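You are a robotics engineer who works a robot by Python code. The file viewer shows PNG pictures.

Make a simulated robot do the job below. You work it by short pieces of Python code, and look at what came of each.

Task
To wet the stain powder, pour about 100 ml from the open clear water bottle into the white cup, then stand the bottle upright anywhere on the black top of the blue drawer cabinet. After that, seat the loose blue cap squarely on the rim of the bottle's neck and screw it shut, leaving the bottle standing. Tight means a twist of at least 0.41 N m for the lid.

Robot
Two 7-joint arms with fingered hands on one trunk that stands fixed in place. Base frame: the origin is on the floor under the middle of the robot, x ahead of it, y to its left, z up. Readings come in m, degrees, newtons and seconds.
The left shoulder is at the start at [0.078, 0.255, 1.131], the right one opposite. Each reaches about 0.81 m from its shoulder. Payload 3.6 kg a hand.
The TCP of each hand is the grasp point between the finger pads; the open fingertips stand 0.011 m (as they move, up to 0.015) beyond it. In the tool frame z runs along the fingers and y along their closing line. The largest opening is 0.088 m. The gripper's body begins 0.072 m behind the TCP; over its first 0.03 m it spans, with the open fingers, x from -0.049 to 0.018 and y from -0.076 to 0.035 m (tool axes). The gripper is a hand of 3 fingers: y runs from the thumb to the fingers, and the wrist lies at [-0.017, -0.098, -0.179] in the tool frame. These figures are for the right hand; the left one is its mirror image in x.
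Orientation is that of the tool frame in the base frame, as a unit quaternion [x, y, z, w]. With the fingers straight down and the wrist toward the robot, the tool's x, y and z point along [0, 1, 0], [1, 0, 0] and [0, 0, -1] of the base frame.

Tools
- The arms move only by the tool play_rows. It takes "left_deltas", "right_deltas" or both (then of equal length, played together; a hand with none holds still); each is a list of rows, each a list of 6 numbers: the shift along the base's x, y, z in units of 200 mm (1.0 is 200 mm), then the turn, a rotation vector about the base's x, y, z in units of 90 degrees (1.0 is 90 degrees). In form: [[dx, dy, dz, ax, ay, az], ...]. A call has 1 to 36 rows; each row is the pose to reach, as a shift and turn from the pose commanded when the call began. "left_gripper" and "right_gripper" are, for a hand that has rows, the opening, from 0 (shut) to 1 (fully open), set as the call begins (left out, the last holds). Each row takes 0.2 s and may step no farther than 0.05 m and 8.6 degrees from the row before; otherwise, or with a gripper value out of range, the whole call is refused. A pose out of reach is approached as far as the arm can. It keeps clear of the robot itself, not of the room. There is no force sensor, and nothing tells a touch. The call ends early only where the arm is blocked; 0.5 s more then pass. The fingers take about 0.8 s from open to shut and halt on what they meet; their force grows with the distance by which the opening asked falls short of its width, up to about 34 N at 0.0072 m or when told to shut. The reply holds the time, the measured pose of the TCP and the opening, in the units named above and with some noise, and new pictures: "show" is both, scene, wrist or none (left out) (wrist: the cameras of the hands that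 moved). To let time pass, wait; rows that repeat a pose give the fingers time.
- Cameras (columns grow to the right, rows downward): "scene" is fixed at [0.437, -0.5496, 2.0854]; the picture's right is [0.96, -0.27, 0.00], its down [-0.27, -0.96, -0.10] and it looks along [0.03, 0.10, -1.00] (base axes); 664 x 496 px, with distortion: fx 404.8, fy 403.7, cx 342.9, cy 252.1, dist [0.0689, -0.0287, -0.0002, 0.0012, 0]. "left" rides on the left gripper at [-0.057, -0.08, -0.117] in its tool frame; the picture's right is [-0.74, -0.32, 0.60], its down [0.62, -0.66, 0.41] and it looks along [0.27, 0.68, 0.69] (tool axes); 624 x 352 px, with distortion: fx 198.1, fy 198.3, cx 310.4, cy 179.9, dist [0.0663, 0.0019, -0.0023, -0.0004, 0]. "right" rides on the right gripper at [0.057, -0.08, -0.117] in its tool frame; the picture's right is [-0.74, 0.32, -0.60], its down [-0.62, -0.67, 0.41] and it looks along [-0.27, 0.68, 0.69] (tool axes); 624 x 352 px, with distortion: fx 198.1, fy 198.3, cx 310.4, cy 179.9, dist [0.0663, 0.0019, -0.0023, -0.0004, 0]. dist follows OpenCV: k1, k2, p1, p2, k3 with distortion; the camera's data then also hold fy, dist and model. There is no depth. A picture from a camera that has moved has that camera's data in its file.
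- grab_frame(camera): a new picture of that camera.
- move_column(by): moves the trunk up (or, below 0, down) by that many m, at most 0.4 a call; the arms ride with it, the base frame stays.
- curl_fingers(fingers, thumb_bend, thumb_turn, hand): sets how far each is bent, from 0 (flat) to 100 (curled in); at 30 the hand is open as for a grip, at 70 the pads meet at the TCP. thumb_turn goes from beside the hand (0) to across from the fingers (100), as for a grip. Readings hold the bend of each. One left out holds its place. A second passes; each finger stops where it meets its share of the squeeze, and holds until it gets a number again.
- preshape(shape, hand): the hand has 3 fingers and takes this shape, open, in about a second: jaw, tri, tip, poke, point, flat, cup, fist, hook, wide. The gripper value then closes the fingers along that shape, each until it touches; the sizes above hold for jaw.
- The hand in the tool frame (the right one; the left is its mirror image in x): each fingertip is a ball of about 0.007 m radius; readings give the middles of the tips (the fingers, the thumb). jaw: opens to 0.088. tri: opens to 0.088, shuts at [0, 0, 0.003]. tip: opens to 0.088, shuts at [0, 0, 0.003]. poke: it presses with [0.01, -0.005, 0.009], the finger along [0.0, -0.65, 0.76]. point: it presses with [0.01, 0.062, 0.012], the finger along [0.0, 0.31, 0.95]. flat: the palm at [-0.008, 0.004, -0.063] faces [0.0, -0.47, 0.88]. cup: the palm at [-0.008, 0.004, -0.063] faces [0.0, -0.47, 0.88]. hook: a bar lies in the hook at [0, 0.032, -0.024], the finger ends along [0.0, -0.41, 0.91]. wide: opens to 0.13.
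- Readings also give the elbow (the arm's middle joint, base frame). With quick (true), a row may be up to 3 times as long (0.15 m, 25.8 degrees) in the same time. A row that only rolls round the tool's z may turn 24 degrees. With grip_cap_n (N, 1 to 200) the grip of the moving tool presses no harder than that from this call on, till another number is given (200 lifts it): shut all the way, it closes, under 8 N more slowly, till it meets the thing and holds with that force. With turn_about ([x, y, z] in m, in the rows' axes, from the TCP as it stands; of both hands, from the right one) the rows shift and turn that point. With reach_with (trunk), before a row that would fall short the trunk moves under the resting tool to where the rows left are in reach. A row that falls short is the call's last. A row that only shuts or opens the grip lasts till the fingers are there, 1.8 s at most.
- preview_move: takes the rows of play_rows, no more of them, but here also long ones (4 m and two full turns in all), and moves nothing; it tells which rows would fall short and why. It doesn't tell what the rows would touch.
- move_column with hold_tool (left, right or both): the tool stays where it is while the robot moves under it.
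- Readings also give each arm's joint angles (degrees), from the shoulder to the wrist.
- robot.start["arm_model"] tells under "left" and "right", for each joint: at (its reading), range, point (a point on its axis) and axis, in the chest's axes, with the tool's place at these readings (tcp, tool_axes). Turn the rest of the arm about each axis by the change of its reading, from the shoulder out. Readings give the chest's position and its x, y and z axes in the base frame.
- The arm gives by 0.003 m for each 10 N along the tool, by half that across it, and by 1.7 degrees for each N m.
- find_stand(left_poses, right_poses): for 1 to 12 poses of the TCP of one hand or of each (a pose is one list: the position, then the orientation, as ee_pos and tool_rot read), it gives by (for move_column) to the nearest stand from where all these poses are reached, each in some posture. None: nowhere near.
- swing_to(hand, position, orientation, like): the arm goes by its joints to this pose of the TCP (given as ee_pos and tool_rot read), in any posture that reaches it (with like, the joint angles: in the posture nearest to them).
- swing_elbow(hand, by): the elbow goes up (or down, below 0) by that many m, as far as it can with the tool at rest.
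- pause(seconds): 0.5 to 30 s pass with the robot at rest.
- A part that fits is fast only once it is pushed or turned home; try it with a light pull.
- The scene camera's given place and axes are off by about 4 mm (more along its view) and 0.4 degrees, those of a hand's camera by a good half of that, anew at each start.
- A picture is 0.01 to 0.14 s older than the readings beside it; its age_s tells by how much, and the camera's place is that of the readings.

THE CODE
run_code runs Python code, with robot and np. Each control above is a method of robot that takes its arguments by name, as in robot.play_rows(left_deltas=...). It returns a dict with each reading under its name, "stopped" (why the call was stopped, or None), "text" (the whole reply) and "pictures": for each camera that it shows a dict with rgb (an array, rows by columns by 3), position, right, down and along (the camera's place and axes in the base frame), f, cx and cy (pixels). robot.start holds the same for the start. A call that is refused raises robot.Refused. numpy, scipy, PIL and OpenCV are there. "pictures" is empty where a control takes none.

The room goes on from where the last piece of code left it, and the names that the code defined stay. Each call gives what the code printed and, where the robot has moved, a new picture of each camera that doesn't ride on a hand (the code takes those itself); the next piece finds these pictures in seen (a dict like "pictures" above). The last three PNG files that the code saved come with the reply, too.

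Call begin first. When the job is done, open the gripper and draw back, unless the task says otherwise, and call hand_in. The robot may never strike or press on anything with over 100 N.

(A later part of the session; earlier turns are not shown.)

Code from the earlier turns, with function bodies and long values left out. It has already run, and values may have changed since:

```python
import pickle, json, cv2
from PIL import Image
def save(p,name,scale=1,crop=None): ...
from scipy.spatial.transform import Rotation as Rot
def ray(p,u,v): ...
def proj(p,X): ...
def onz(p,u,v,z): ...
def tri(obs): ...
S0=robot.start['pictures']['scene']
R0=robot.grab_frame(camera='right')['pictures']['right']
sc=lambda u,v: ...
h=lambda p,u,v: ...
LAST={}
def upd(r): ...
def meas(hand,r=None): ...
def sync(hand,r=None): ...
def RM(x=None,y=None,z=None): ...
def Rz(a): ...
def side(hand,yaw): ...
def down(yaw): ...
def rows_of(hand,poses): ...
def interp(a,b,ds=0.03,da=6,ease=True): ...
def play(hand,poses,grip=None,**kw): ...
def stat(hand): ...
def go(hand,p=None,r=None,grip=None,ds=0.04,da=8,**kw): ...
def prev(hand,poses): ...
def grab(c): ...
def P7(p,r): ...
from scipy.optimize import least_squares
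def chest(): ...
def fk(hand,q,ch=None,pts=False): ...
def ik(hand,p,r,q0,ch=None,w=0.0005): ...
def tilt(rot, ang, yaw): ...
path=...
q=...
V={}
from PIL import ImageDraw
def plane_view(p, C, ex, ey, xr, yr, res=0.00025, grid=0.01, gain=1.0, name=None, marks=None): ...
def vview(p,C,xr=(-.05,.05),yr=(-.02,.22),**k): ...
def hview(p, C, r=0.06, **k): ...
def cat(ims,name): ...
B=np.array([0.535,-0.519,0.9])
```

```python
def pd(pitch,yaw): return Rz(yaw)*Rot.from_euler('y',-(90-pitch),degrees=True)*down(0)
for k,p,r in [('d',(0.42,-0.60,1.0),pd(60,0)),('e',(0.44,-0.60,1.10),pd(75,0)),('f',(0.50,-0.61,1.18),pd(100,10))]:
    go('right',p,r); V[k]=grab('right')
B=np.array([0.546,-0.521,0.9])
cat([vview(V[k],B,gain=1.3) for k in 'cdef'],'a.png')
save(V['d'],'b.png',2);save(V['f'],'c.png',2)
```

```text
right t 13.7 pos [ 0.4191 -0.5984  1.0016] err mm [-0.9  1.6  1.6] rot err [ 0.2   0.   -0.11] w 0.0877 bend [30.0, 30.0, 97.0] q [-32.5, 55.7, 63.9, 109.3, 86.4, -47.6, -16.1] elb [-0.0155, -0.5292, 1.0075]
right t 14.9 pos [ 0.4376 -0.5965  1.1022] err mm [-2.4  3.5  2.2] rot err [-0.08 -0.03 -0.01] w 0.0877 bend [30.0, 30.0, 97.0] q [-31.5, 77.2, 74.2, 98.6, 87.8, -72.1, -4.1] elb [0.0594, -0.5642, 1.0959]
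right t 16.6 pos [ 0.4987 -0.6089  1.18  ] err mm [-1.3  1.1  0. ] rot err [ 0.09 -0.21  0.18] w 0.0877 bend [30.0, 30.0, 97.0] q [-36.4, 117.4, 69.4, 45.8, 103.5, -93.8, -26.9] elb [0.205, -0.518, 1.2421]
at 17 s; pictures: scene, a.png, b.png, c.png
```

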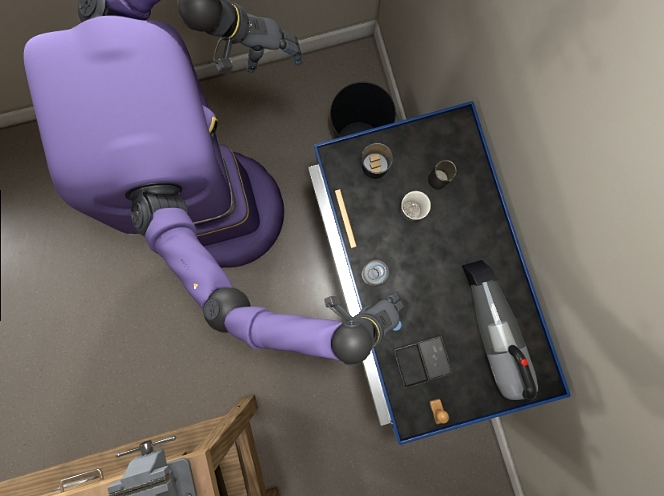

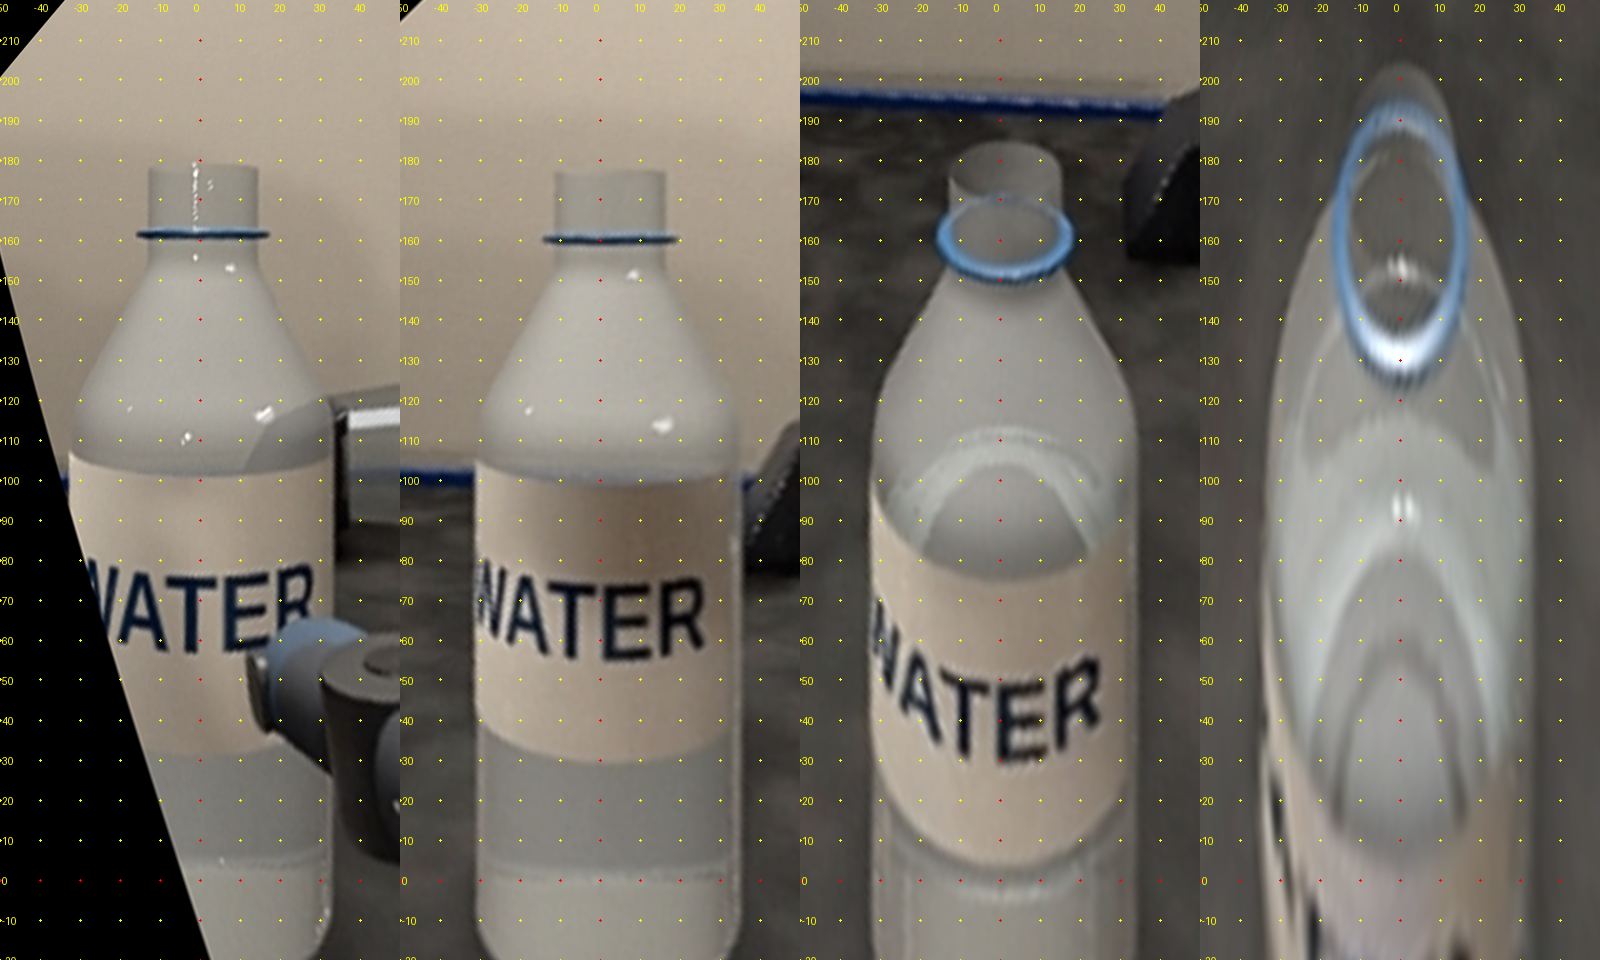

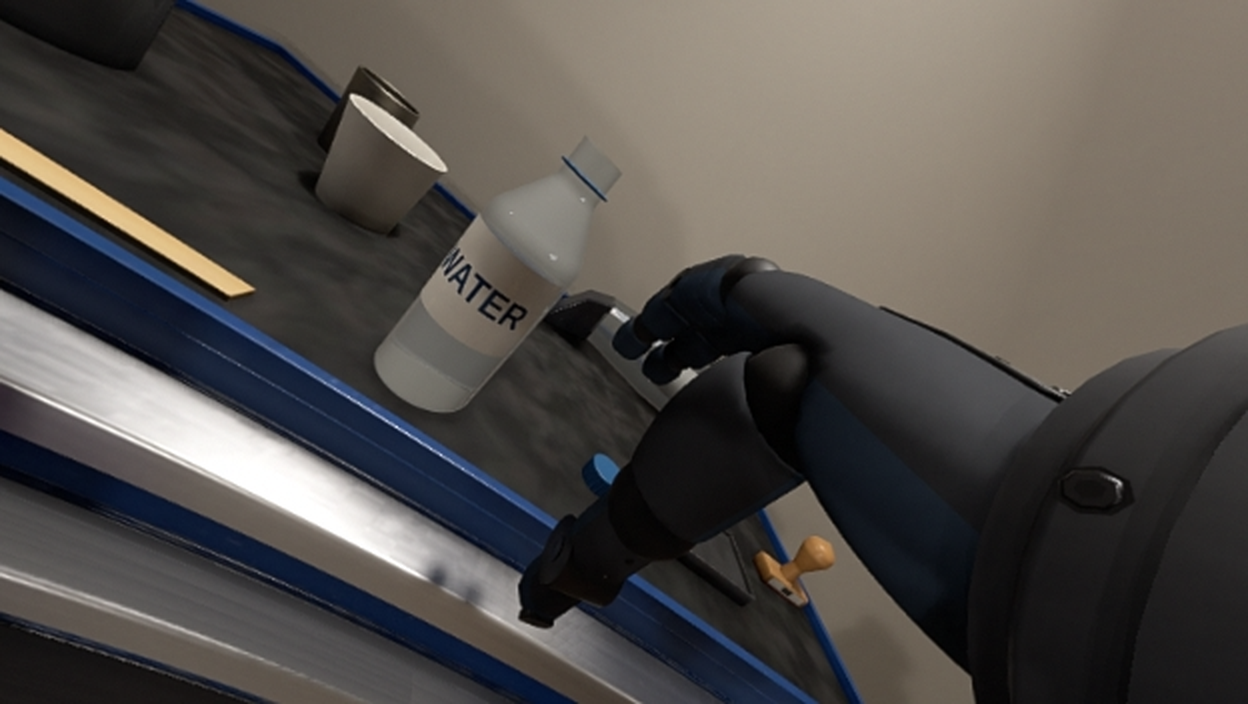

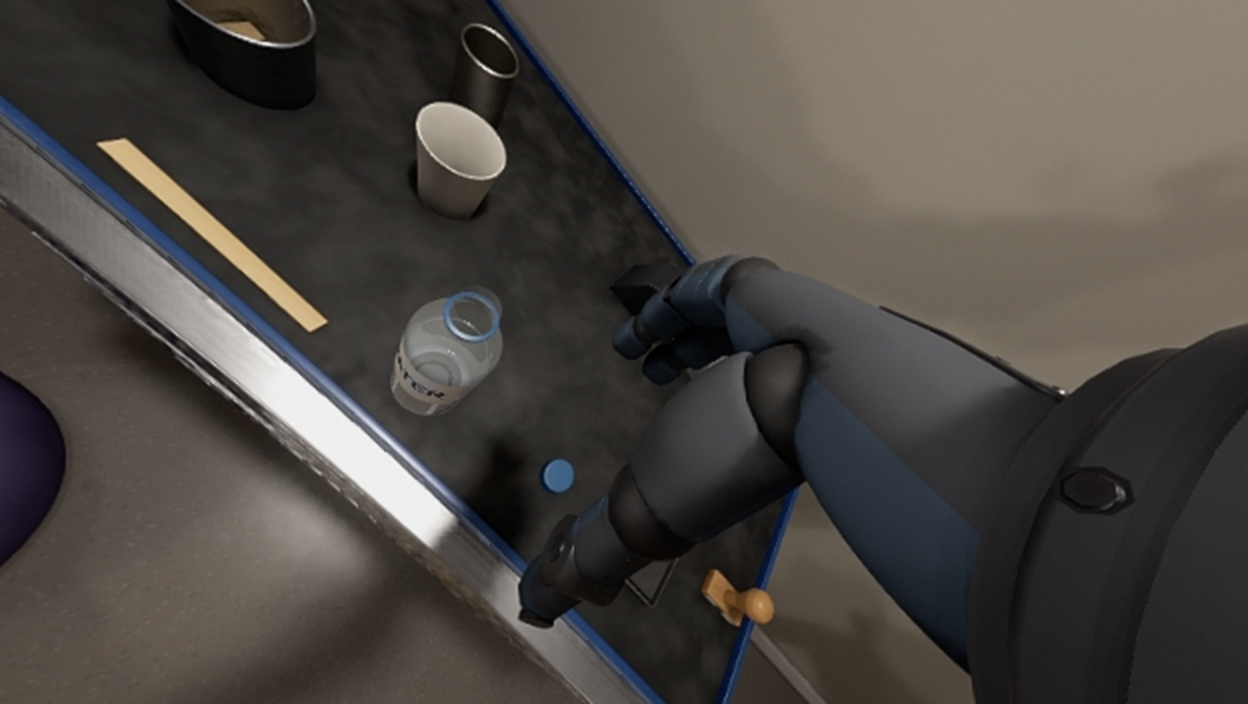

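```python
go('right',(0.58,-0.60,1.15),down(-20));robot.pause(seconds=0.5);V['g']=grab('right')
go('right',(0.66,-0.48,1.14),down(-60));robot.pause(seconds=0.5);V['h']=grab('right')
go('right',(0.68,-0.465,1.06),down(-65));robot.pause(seconds=0.5);V['i']=grab('right')
save(V['g'],'a.png',2);save(V['h'],'b.png',2);save(V['i'],'c.png',2)
```

```text
right t 18.1 pos [ 0.5793 -0.5988  1.1506] err mm [-0.7  1.2  0.6] rot err [-0.12 -0.23 -0.04] w 0.0877 bend [30.0, 30.0, 97.0] q [-41.0, 117.0, 67.1, 58.9, 89.4, -74.1, 13.3] elb [0.2155, -0.5213, 1.2284]
right t 20.7 pos [ 0.6599 -0.4774  1.1424] err mm [-0.1  2.6  2.4] rot err [-0.17  0.19 -0.34] w 0.0877 bend [30.0, 30.0, 97.0] q [-47.9, 143.7, 59.2, 50.5, 81.7, -85.7, 67.7] elb [0.3086, -0.42, 1.2622]
right t 22.3 pos [ 0.679  -0.4625  1.0613] err mm [-1.   2.5  1.3] rot err [-0.    0.   -0.04] w 0.0877 bend [30.0, 30.0, 97.0] q [-59.1, 145.1, 62.4, 51.1, 76.7, -82.7, 79.0] elb [0.3307, -0.41, 1.2293]
at 23 s; pictures: scene, a.png, b.png, c.png
```

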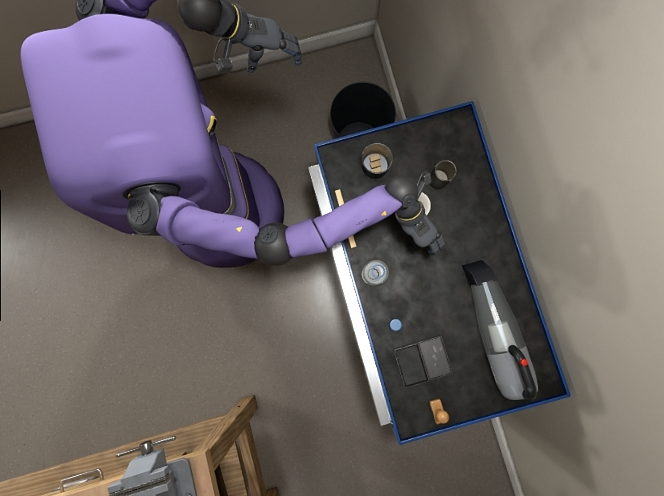

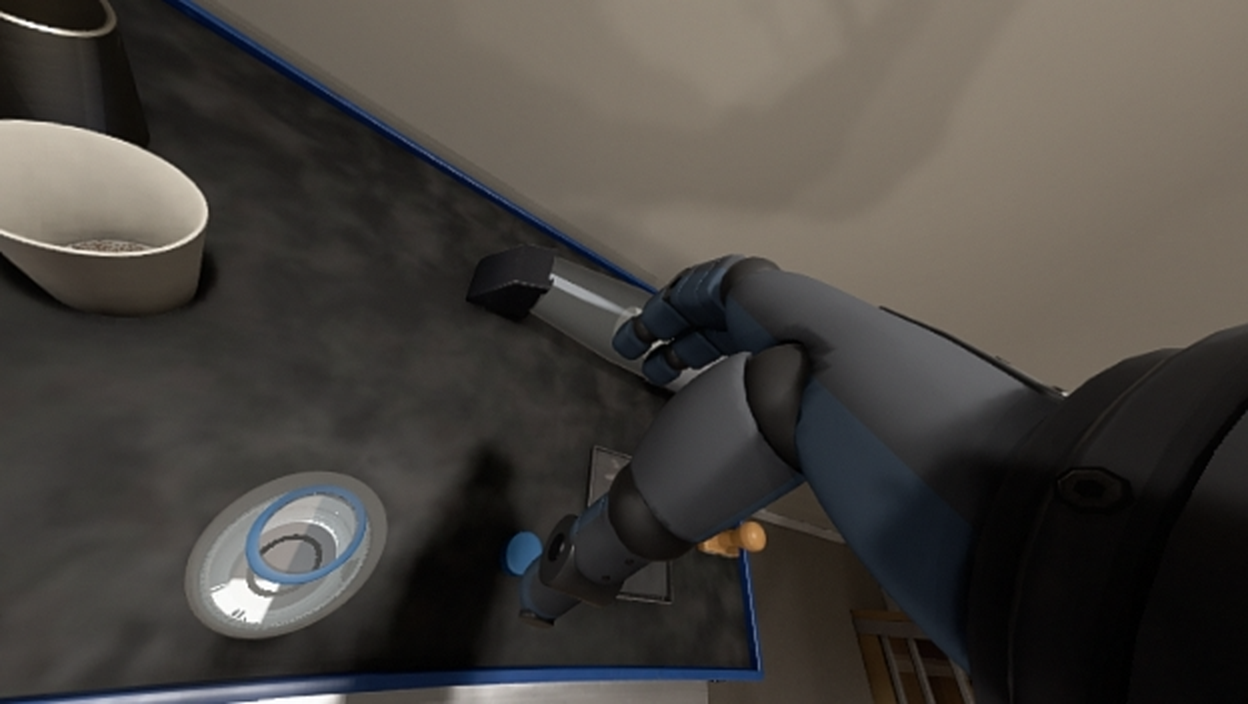

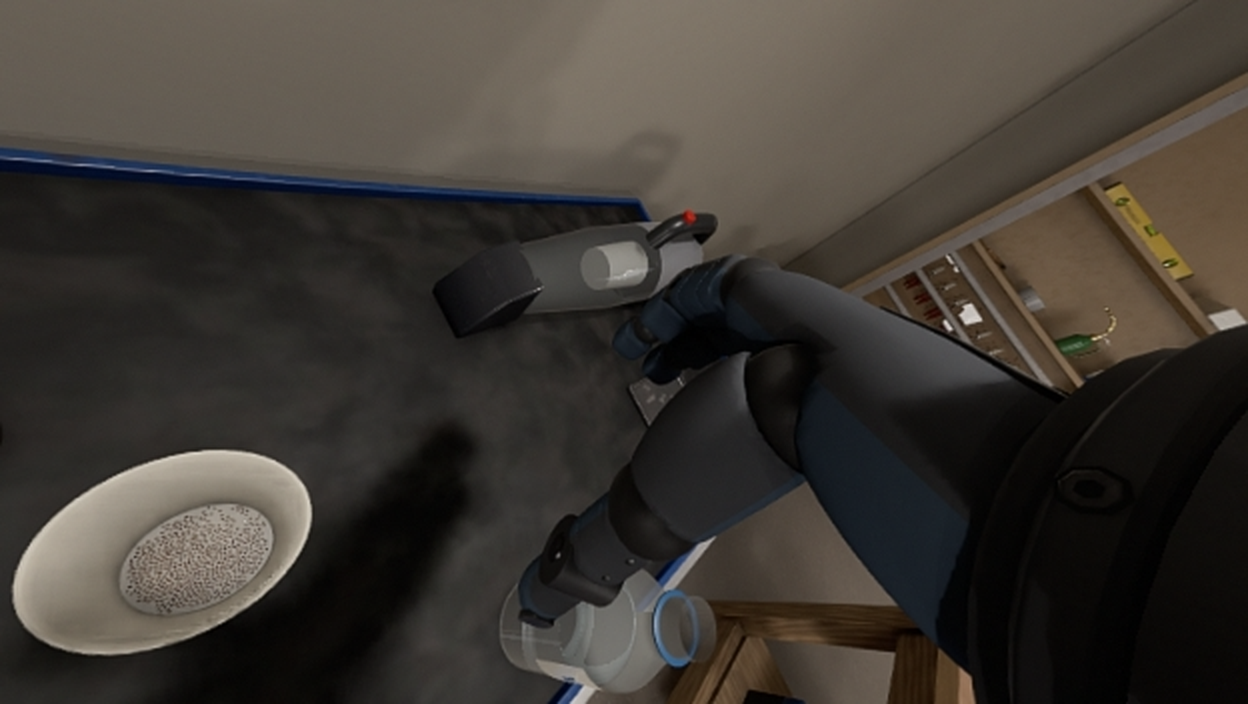

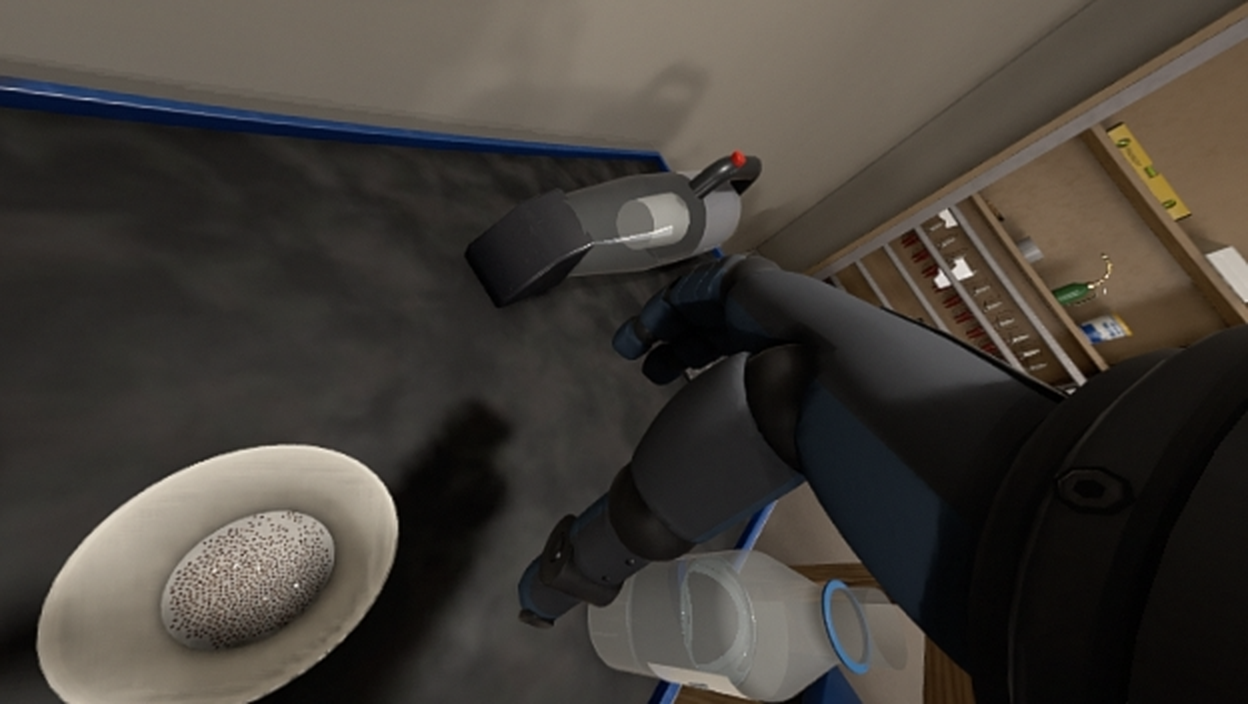

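```python
from scipy.spatial import ConvexHull
from scipy.ndimage import map_coordinates, gaussian_filter
V['0']=R0
HM=np.zeros((352,624),'u1')
cv2.fillPoly(HM,[(np.array([(600,340),(640,295),(680,255),(740,240),(790,255),(890,295),(1060,370),(1248,310),(1248,704),(960,704),(940,665),(800,500),(700,560),(620,615),(550,640),(510,630),(505,570),(560,500),(615,460),(650,400),(630,370)])/2).astype('i4')],1)
def corr(p,c):
    R=np.array([p['right'],p['down'],p['along']]).T
    R2=R@Rot.from_rotvec(c[3:6]).as_matrix();q=dict(p)
    q['position']=np.array(p['position'])+R@c[:3];q['right'],q['down'],q['along']=R2.T
    return q
def camdirs(p,uv):
    K=np.array([[p['f'],0,p['cx']],[0,p['fy'],p['cy']],[0,0,1.]])
    xy=cv2.undistortPointsIter(np.array(uv,float).reshape(-1,1,2),K,np.array(p['dist'],float),None,None,(3,50,1e-9))[:,0]
    return np.c_[xy,np.ones(len(xy))]
def circ(c,r,n=72):
    t=np.arange(n)*2*np.pi/n;return np.array(c)+r*np.c_[np.cos(t),np.sin(t),0*t]
def frus(f): # x,y,z0,z1,r0,r1
    return np.r_[circ((f[0],f[1],f[2]),f[4]),circ((f[0],f[1],f[3]),f[5])]
def hullpts(p,X,step=2):
    uv=proj(p,X);H=uv[ConvexHull(uv).vertices];H=np.r_[H,H[:1]]
    s=np.r_[0,np.cumsum(np.linalg.norm(np.diff(H,axis=0),axis=1))];t=np.arange(0,s[-1],step)
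    P=np.c_[np.interp(t,s,H[:,0]),np.interp(t,s,H[:,1])];T=np.roll(P,-1,0)-np.roll(P,1,0);T/=np.linalg.norm(T,axis=1)[:,None]
    N=np.c_[T[:,1],-T[:,0]]
    if np.mean(np.sum((P-P.mean(0))*N,1))<0:N=-N
    return P,N
def edges(p,X,chan,w=3,thr=6,mask=HM,step=2):
    if ((X-p['position'])@p['along']).min()<0.03: return np.zeros((0,2))
    P,N=hullpts(p,X,step);s=np.arange(-w,w+.01,.125);Q=P[:,None]+s[None,:,None]*N[:,None]
    I=chan(p['rgb'].astype(float));f=lambda Q:map_coordinates(I,[Q[...,1],Q[...,0]],order=3,mode='nearest')
    g=f(Q-.5*N[:,None])-f(Q+.5*N[:,None]);k=g.argmax(1);E=Q[np.arange(len(P)),k]
    ok=(g.max(1)>thr)&(k>0)&(k<len(s)-1)&(E[:,0]>3)&(E[:,1]>3)&(E[:,0]<I.shape[1]-4)&(E[:,1]<I.shape[0]-4)
    E=E[ok]
    if mask is not None: E=E[mask[E[:,1].astype(int),E[:,0].astype(int)]==0]
    return E
def hulldist(p,X,E):
    uv=proj(p,X);eq=ConvexHull(uv).equations
    return (E@eq[:,:2].T+eq[:,2]).max(1)
lum=lambda I:I.mean(2);blu=lambda I:I[...,2]-I[...,0]
print('cap',tri([h(V['f'],558,476),h(V['g'],524,553),h(V['b'],738,533),h(V['d'],601,476)]))
print('cup',tri([h(V['f'],461,141),h(V['d'],398,134),h(R0,540,247)]))
def overlay(p,X,E=None,sc=5,m=12):
    uv=proj(p,X);a=np.maximum(uv.min(0)-m,0).astype(int);b=np.minimum(uv.max(0)+m,p['rgb'].shape[1::-1]).astype(int)
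    if (b-a).min()<5: return Image.new('RGB',(5,5))
    I=Image.fromarray(p['rgb']).crop((*a,*b));I=I.resize((I.width*sc,I.height*sc),Image.BICUBIC);d=ImageDraw.Draw(I)
    for pts,col in((uv,(0,255,0)),(E,(255,0,0))):
        if pts is None: continue
        for x,y in (pts-a+.5)*sc: d.ellipse([x-.8,y-.8,x+.8,y+.8],fill=col)
    return I
cup=[0.708,-0.371,0.893,0.978,0.03,0.043]
cat([overlay(V[k],frus(cup),sc=3) for k in '0dfgh'],'a.png')
```

```text
cap (array([ 0.571 , -0.6809,  0.8956]), [0.0008, 0.003, 0.003, 0.0013])
cup (array([ 0.7078, -0.3698,  0.9736]), [0.0012, 0.0006, 0.0006])
at 23 s; pictures: a.png
```

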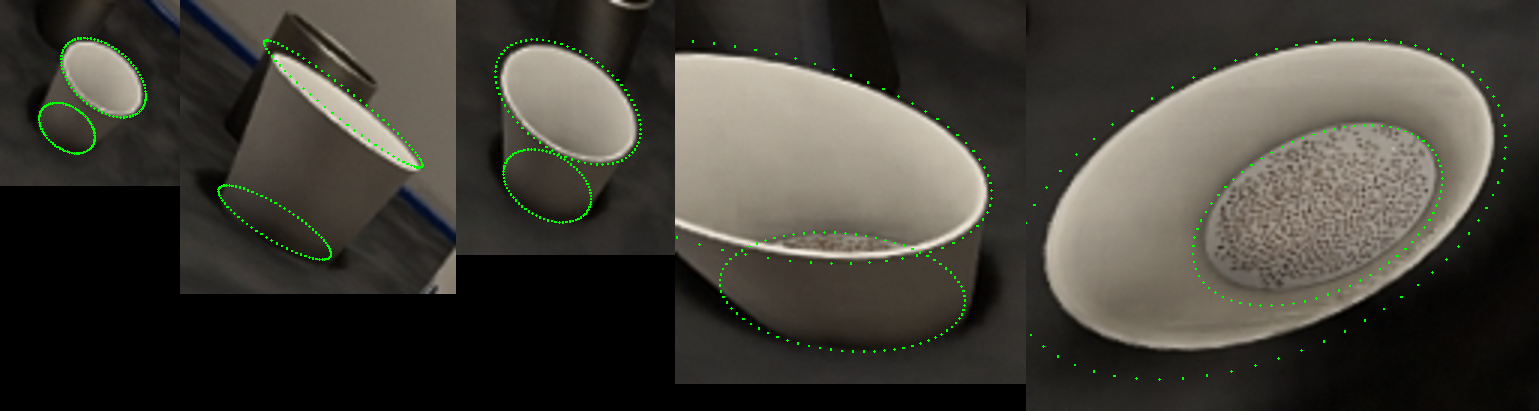

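```python
OB={'cup':dict(v='0dfghi',ch=lum,thr=5),'cap':dict(v='bdefg',ch=blu,thr=8),'ring':dict(v='abcdefghi',ch=blu,thr=8)}
keys='0abcdefghi'
def models(x):
    return {'cup':frus([x[0],x[1],x[2],x[3],x[4],x[5]]),'cap':frus([x[6],x[7],x[2],x[8],x[9],x[9]]),'ring':frus([x[10],x[11],x[12]-.0007,x[12]+.0007,x[13],x[13]])}
x=np.r_[0.708,-0.370,0.888,0.974,0.03,0.040, 0.571,-0.681,0.90,0.016, 0.546,-0.521,1.061,0.0165, np.zeros(6), np.zeros(6*len(keys))]
def cams(x): return {k:corr(V[k],x[14:20]+x[20+6*i:26+6*i]) for i,k in enumerate(keys)}
for it,w in enumerate([7,5,3,2,1.5]):
    M=models(x);C=cams(x)
    E={(o,k):edges(C[k],M[o],d['ch'],w,d['thr']) for o,d in OB.items() for k in d['v']}
    def f(x):
        M=models(x);C=cams(x)
        r=[hulldist(C[k],M[o],e)/0.4 for (o,k),e in E.items() if len(e)]
        return np.r_[np.concatenate(r),x[14:17]/0.002*2,x[17:20]/0.004*2,(x[20:].reshape(-1,6)/np.array([.0004]*3+[.0015]*3)).ravel()*2]
    s=least_squares(f,x,loss='soft_l1',x_scale=0.001,max_nfev=12);x=s.x
    print(x[:14].round(4),x[14:20].round(4),np.median(abs(s.fun)))
X0=x.copy();M=models(x);C=cams(x)
print((x[20:].reshape(-1,6)*1000).round(1))
cat([overlay(C[k],M['cup'],E['cup',k],sc=3) for k in '0dfgh'],'a.png')
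cat([overlay(C[k],M['cap'],E['cap',k],sc=6) for k in 'bdefg'],'b.png')
cat([overlay(C[k],M['ring'],E['ring',k],sc=4,m=8) for k in 'acdefghi'],'c.png')
```

```text
[ 0.7105 -0.3698  0.8934  0.9753  0.0306  0.0404  0.5682 -0.6801  0.9084
  0.0165  0.5471 -0.5218  1.0629  0.017 ] [ 0.0014 -0.002  -0.0027 -0.0025 -0.0016 -0.0035] 0.3377275994067584
[ 0.7102 -0.3709  0.8933  0.9746  0.0305  0.0403  0.5676 -0.6801  0.9072
  0.0166  0.547  -0.5221  1.0624  0.0169] [ 0.0012 -0.0015 -0.0012 -0.0034 -0.0009 -0.0028] 0.3110666559656039
[ 0.7102 -0.3709  0.8929  0.9745  0.0305  0.0403  0.5674 -0.6799  0.9075
  0.0166  0.547  -0.5222  1.0624  0.017 ] [ 0.0011 -0.0015 -0.0011 -0.0037 -0.0008 -0.0031] 0.3080235228904371
[ 0.7102 -0.3708  0.8925  0.9745  0.0305  0.0403  0.5676 -0.6799  0.9072
  0.0165  0.5469 -0.5221  1.0624  0.017 ] [ 0.0011 -0.0014 -0.0014 -0.0032 -0.0007 -0.003 ] 0.3069082447463245
[ 0.7103 -0.3707  0.8922  0.9745  0.0306  0.0404  0.5678 -0.6801  0.9069
  0.0166  0.5469 -0.5221  1.0624  0.017 ] [ 0.0011 -0.0014 -0.0015 -0.0029 -0.0006 -0.0029] 0.30896875173510807
[[ 0.   0.1  0.  -0.7  0.2 -0.1]
 [ 0.  -0.   0.   0.2  0.1 -0.1]
 [ 0.5 -0.   0.1  0.4  0.3 -0.9]
 [-0.1 -0.  -0.   0.4 -1.9  0.8]
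 [ 0.1 -1.  -0.1  0.6 -1.5 -4.8]
 [ 0.  -0.   0.1  0.4  0.3 -0.2]
 [ 0.2  1.8 -0.1  0.3  0.9  0.8]
 [-0.3 -0.2  0.1 -1.6 -0.2 -0.3]
 [-0.2  0.2 -0.1 -0.7 -0.9  0. ]
 [-0.1  0.  -0.  -0.6  3.4  1.9]]
at 23 s; pictures: a.png, b.png, c.png
```

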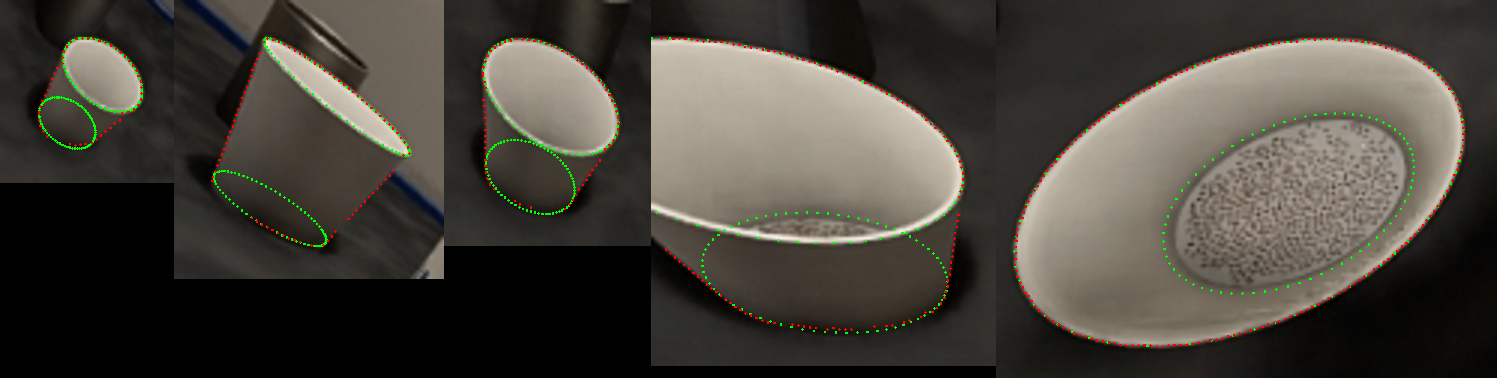

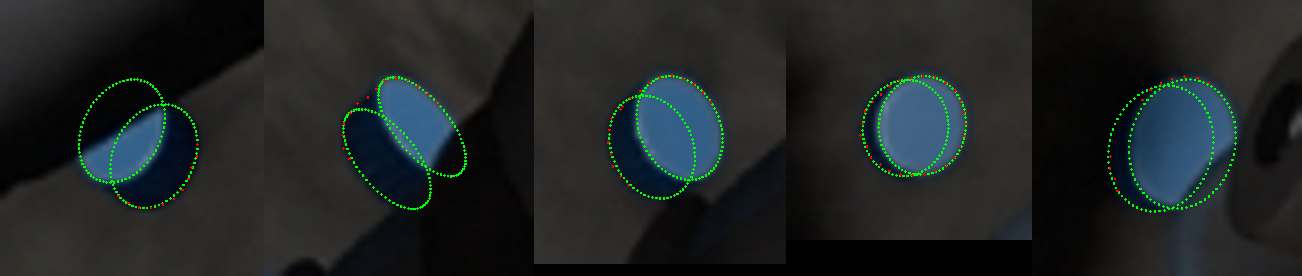

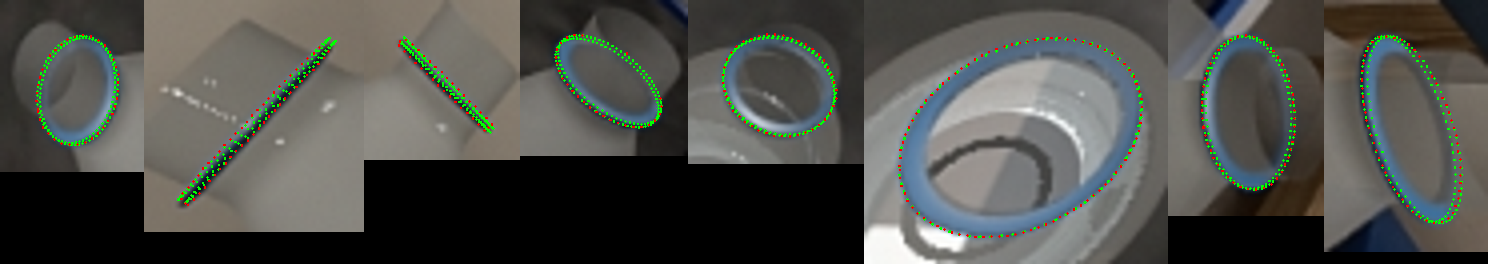

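```python
CR=X0[14:20].copy()
B=np.array([0.5469,-0.5221,0.893]);CUP=np.array([0.7103,-0.3707,0.9745]);CAP=np.array([0.5677,-0.680,0.907])
def cylview(p,B,r,zr=(0,0.13),ar=100,far=False,res=0.0002,gain=1):
    d=p['position']-B;a0=np.arctan2(d[1],d[0])+(np.pi if far else 0)
    a=a0+np.arange(-np.radians(ar),np.radians(ar),res/r)*(-1 if far else 1);z=np.arange(zr[1],zr[0],-res)
    X=B+np.stack(np.broadcast_arrays(r*np.cos(a)[None],r*np.sin(a)[None],z[:,None]),-1)
    D=X-np.array(p['position']);zz=D@p['along'];x=(D@p['right'])/zz;y=(D@p['down'])/zz
    k1,k2,p1,p2,k3=p['dist'];r2=x*x+y*y;s=1+k1*r2+k2*r2*r2
    u=p['f']*(x*s+2*p1*x*y+p2*(r2+2*x*x))+p['cx'];v=p['fy']*(y*s+p1*(r2+2*y*y)+2*p2*x*y)+p['cy']
    im=cv2.remap(p['rgb'],u.astype('f4'),v.astype('f4'),cv2.INTER_CUBIC)
    I=Image.fromarray(np.clip((im-40.)*1.8*gain,0,255).astype('u1'));dr=ImageDraw.Draw(I)
    for b in np.arange(np.ceil(zr[0]*100)/100,zr[1],0.01):
        py=(zr[1]-b)/res;dr.text((2,py-5),'%d'%round(b*1000),fill=(255,255,0))
        for px in range(30,I.width,40): dr.line([px,py,px+2,py],fill=(255,0,0))
    return I
cat([vview(C[k],B,gain=1.4,yr=(-.04,.22)) for k in 'cdhi'],'a.png')
cat([cylview(C['i'],B,0.0315,ar=80),cylview(C['i'],B,0.0315,ar=80,far=True),cylview(C['e'],B,0.0315,ar=80,far=True),cylview(C['h'],B,0.0315,ar=80)],'b.png')
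save(V['i'],'c.png',7,(280,265,450,352))
```

```text
at 23 s; pictures: a.png, b.png, c.png
```

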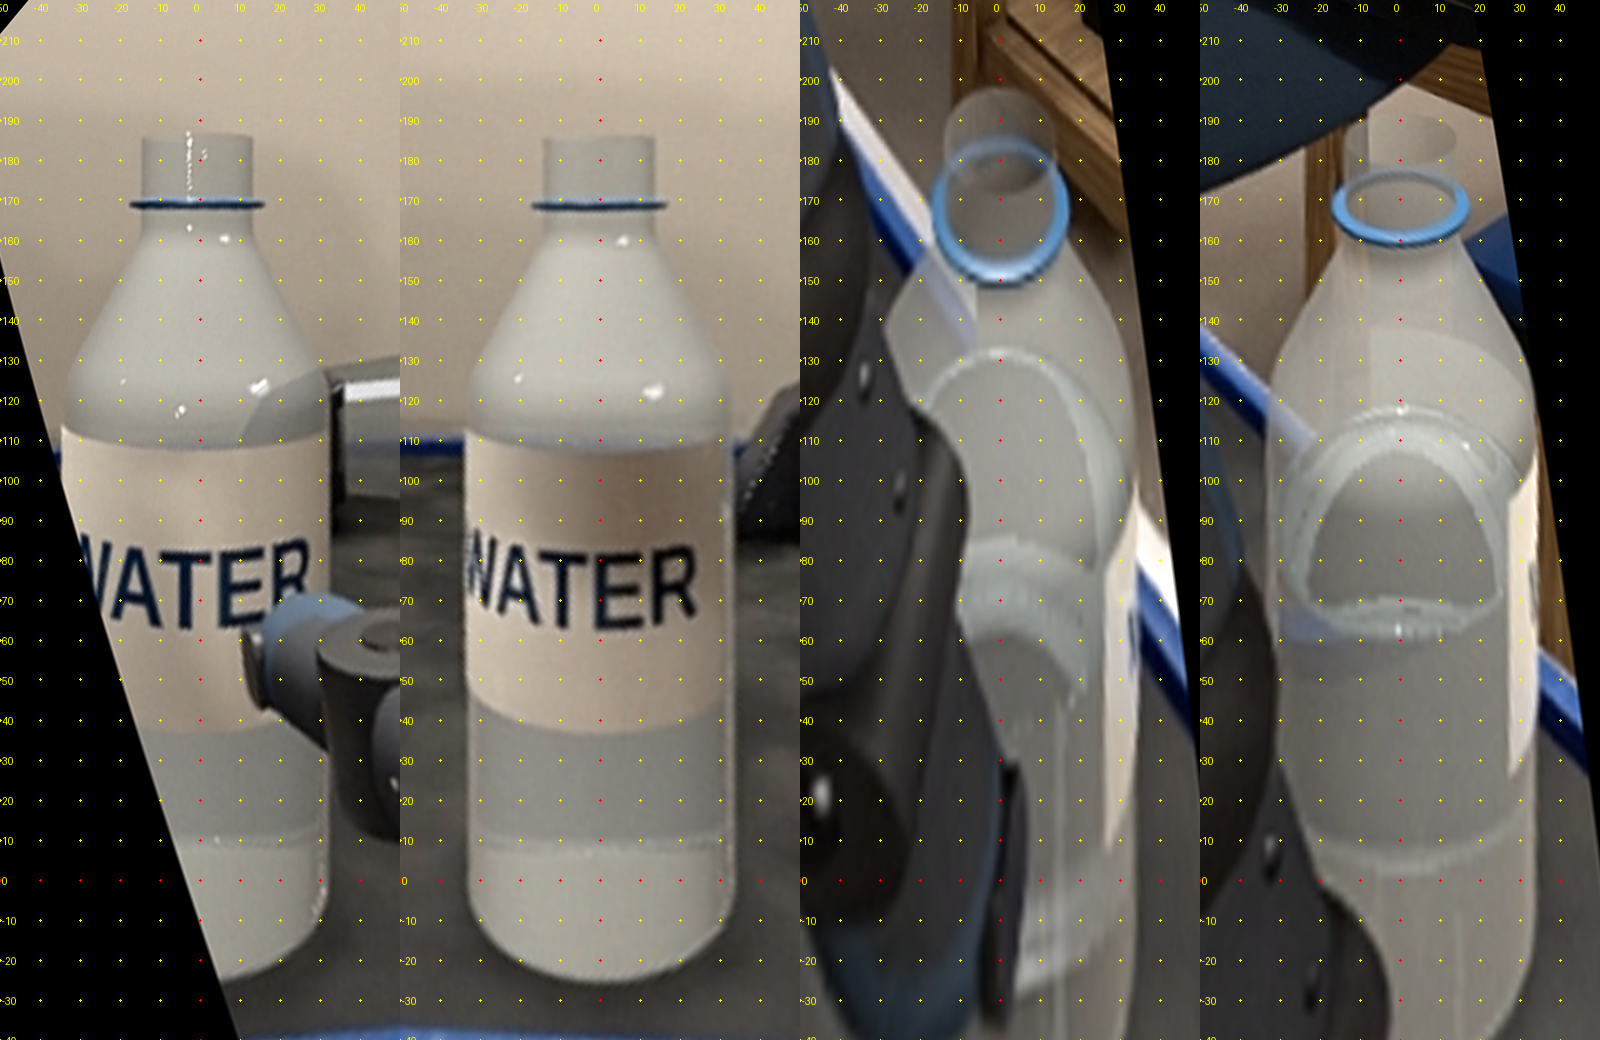

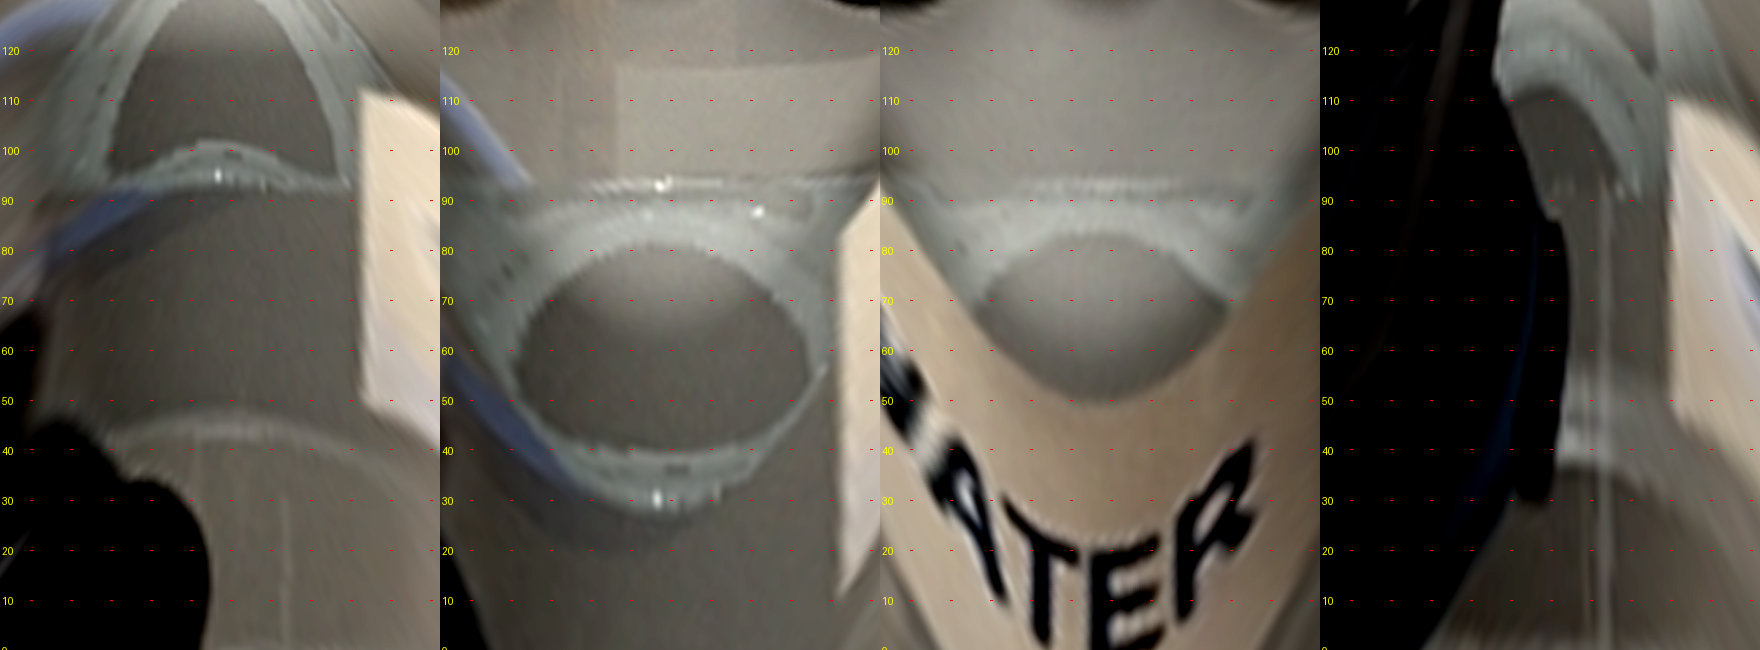

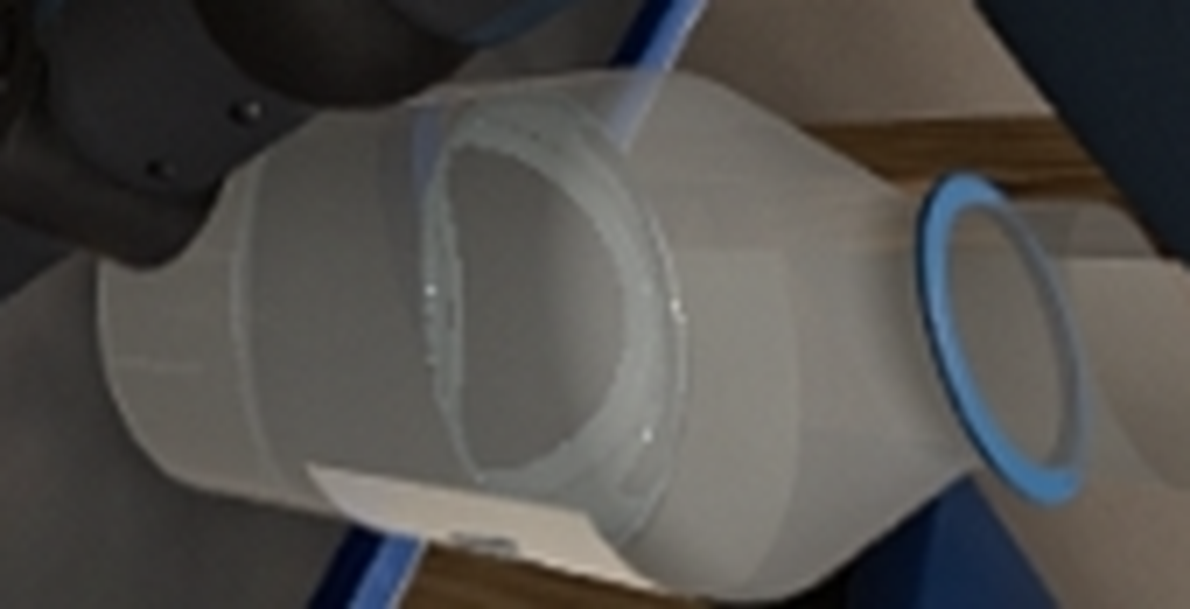

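```python
PZ=np.array([0,3,6,117,122,130,140,150,160,164,186])*1e-3;PR=np.array([28,32,33.2,33.2,32.5,29.5,24.5,19.2,14.6,13.8,13.8])*1e-3
def vol(th,wall=0.0008,head=0,level=None):
    z=np.arange(0.0015,0.186,0.00025);r=np.interp(z,PZ,PR)-wall
    if level is not None: return (np.pi*r**2*0.00025*np.clip((level-z)/0.00025+.5,0,1)).sum()*1e6
    t=np.radians(th);H=0.186*np.cos(t)-r[-1]*np.sin(t)+head
    s=np.clip((z*np.cos(t)-H)/np.sin(t)/r,-1,1)
    return ((r*r*(np.arccos(s)-s*np.sqrt(1-s*s))).sum()*0.00025)*1e6
print([ (l,round(vol(0,level=l/1000))) for l in(93,80,70,65,63,60)])
print([(t,round(vol(t)),round(vol(t,head=0.002))) for t in range(64,92,2)])
go('right',(0.66,-0.47,1.2),down(-50))
go('right',(0.50,-0.55,1.2),down(0))
go('right',(0.45,-0.55,1.2),side('right',5))
```

```text
[(93, 301), (80, 258), (70, 225), (65, 209), (63, 202), (60, 192)]
[(64, 444, 450), (66, 436, 443), (68, 426, 435), (70, 414, 424), (72, 400, 411), (74, 381, 395), (76, 357, 373), (78, 326, 344), (80, 292, 311), (82, 256, 275), (84, 219, 238), (86, 182, 201), (88, 146, 165), (90, 112, 130)]
right t 24.5 pos [ 0.6609 -0.4676  1.1997] err mm [ 0.9  2.4 -0.3] rot err [ 0.04 -0.11 -0.23] w 0.0877 bend [30.0, 30.0, 97.0] q [-46.8, 145.7, 65.6, 44.0, 81.8, -86.0, 53.4] elb [0.3093, -0.4068, 1.2833]
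right t 26.8 pos [ 0.499  -0.5486  1.2018] err mm [-1.   1.4  1.8] rot err [ 0.   -0.32 -0.16] w 0.0877 bend [30.0, 30.0, 97.0] q [-30.7, 106.8, 72.5, 76.0, 94.8, -86.4, 2.1] elb [0.1568, -0.5435, 1.2201]
right t 31.5 pos [ 0.449  -0.5487  1.2009] err mm [-1.   1.3  0.9] rot err [-0.24 -0.09 -0.06] w 0.0877 bend [30.0, 30.0, 97.0] q [-19.4, 62.8, 56.9, 135.4, 19.4, -64.3, 140.7] elb [0.0364, -0.5424, 1.0214]
at 32 s; pictures: scene
```

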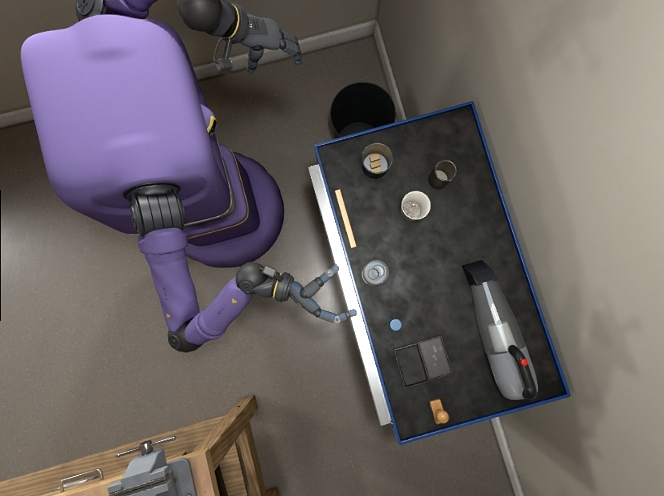

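```python
YG=10;RG=side('right',YG);zg=RG.apply([0,0,1])
G=B+np.array([0,0,0.08])+0.008*zg
go('right',G-0.11*zg+[0,0,0.1],RG)
go('right',G-0.07*zg,RG)
prev('left',[((0.52,-0.14,1.17),down(-45))])
go('left',(0.52,-0.14,1.17),down(-45))
l=grab('left');r=grab('right');save(l,'a.png',2);save(r,'b.png',2)
```

```text
right t 33.1 pos [ 0.4464 -0.538   1.0756] err mm [-0.   1.8  2.6] rot err [-0.12  0.4  -0.18] w 0.0877 bend [30.0, 30.0, 97.0] q [-23.9, 44.5, 42.6, 134.3, 2.0, -43.4, 141.3] elb [-0.0163, -0.4889, 0.9494]
right t 34.6 pos [ 0.4847 -0.5319  0.9725] err mm [-1.1  1.  -0.5] rot err [-0.12  0.4  -0.18] w 0.0877 bend [30.0, 30.0, 97.0] q [-13.0, 33.6, 25.7, 120.9, -16.5, -31.1, 143.0] elb [0.0071, -0.4377, 0.8895]
every row is in reach
left fingertips at the last pose, as now bent (base frame): [[0.547, -0.181, 1.169], [0.561, -0.166, 1.169], [0.482, -0.101, 1.171]]
left t 36.9 pos [ 0.5188 -0.139   1.1692] err mm [-1.2  1.  -0.8] rot err [0.17 0.19 0.03] w 0.0878 bend [30.0, 30.0, 97.0] q [121.3, -4.6, -80.4, 65.1, 90.4, -73.4, 29.3] elb [0.359, 0.2013, 1.2621]
at 37 s; pictures: scene, a.png, b.png
```

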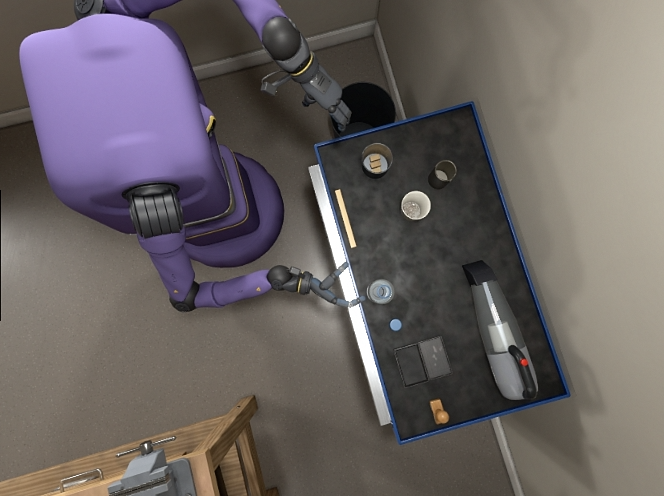

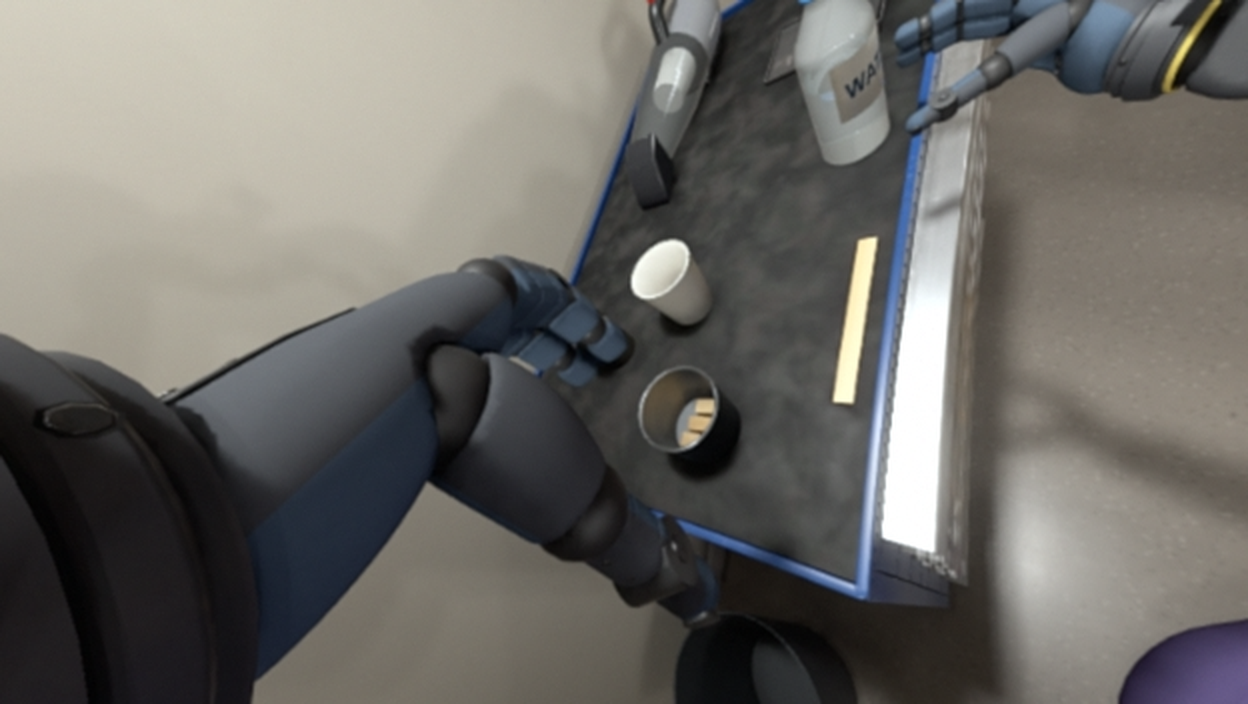

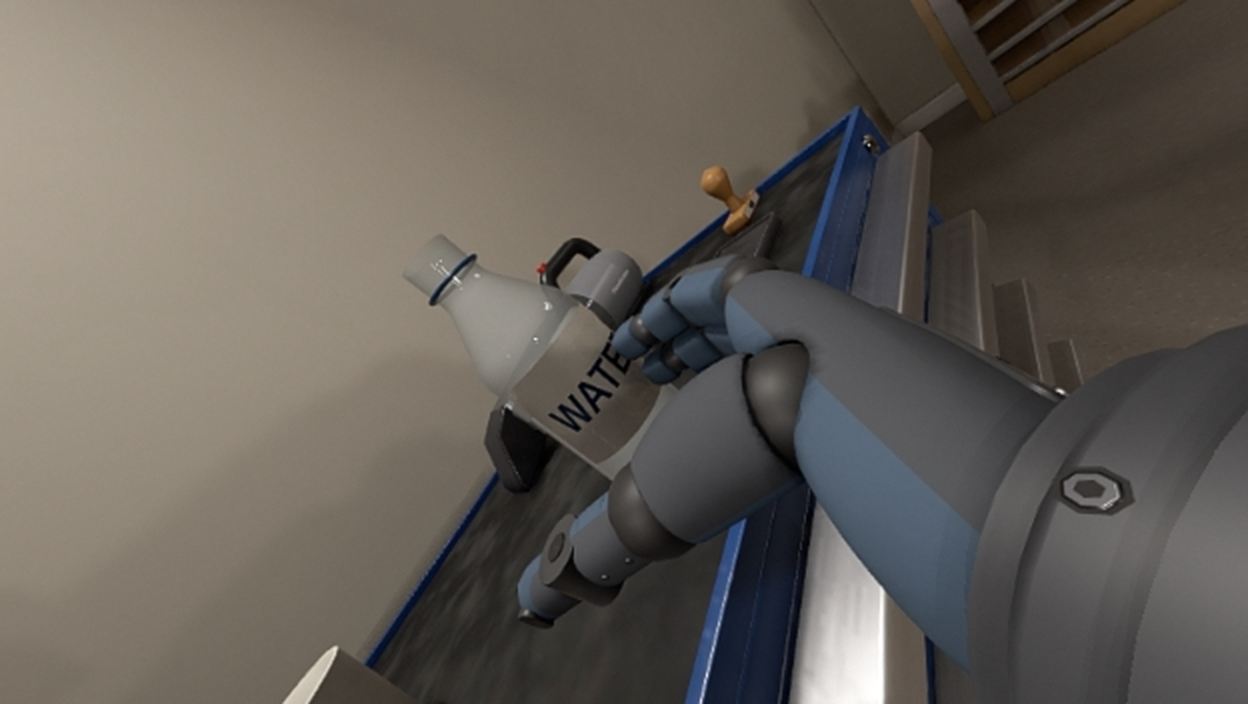

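```python
robot.pause(seconds=1.0)
def gR(): return corr(grab('right'),CR)
r1=gR();s1=grab('scene');l1=grab('left')
print(tri([h(r1,453,280),(s1,382,291)]))
def fit_ring(p,c0,ws=(6,3,2),free=(0,1,2),mask=HM,rr=0.017):
    c=np.array(c0,float);free=list(free)
    mod=lambda c:frus([c[0],c[1],c[2]-.0007,c[2]+.0007,rr,rr])
    for w in ws:
        E=edges(p,mod(c),blu,w,8,mask,1)
        def f(y):
            d=c.copy();d[free]=y;return hulldist(p,mod(d),E)/.4
        s=least_squares(f,c[free],loss='soft_l1',x_scale=.001);c[free]=s.x
    return c,overlay(p,mod(c),E,sc=6)
c,I=fit_ring(r1,onz(r1,226,139.5,1.0624));print(c)
c2,I2=fit_ring(r1,onz(r1,226,139.5,1.0624),free=(0,1));print(c2)
cat([I,I2,overlay(r1,frus(X0[:6]),sc=2)],'a.png')
cat([Image.fromarray(q['rgb']).crop((340,180,450,345)).resize((660,990),Image.BICUBIC) for q in(S0,s1)],'b.png')
```

```text
(array([ 0.5333, -0.5718,  1.06  ]), [0.0012, 0.0012])
[ 0.55857852 -0.58448789  1.06458041]
[ 0.54707382 -0.57821447  1.0624    ]
at 38 s; pictures: scene, a.png, b.png
```

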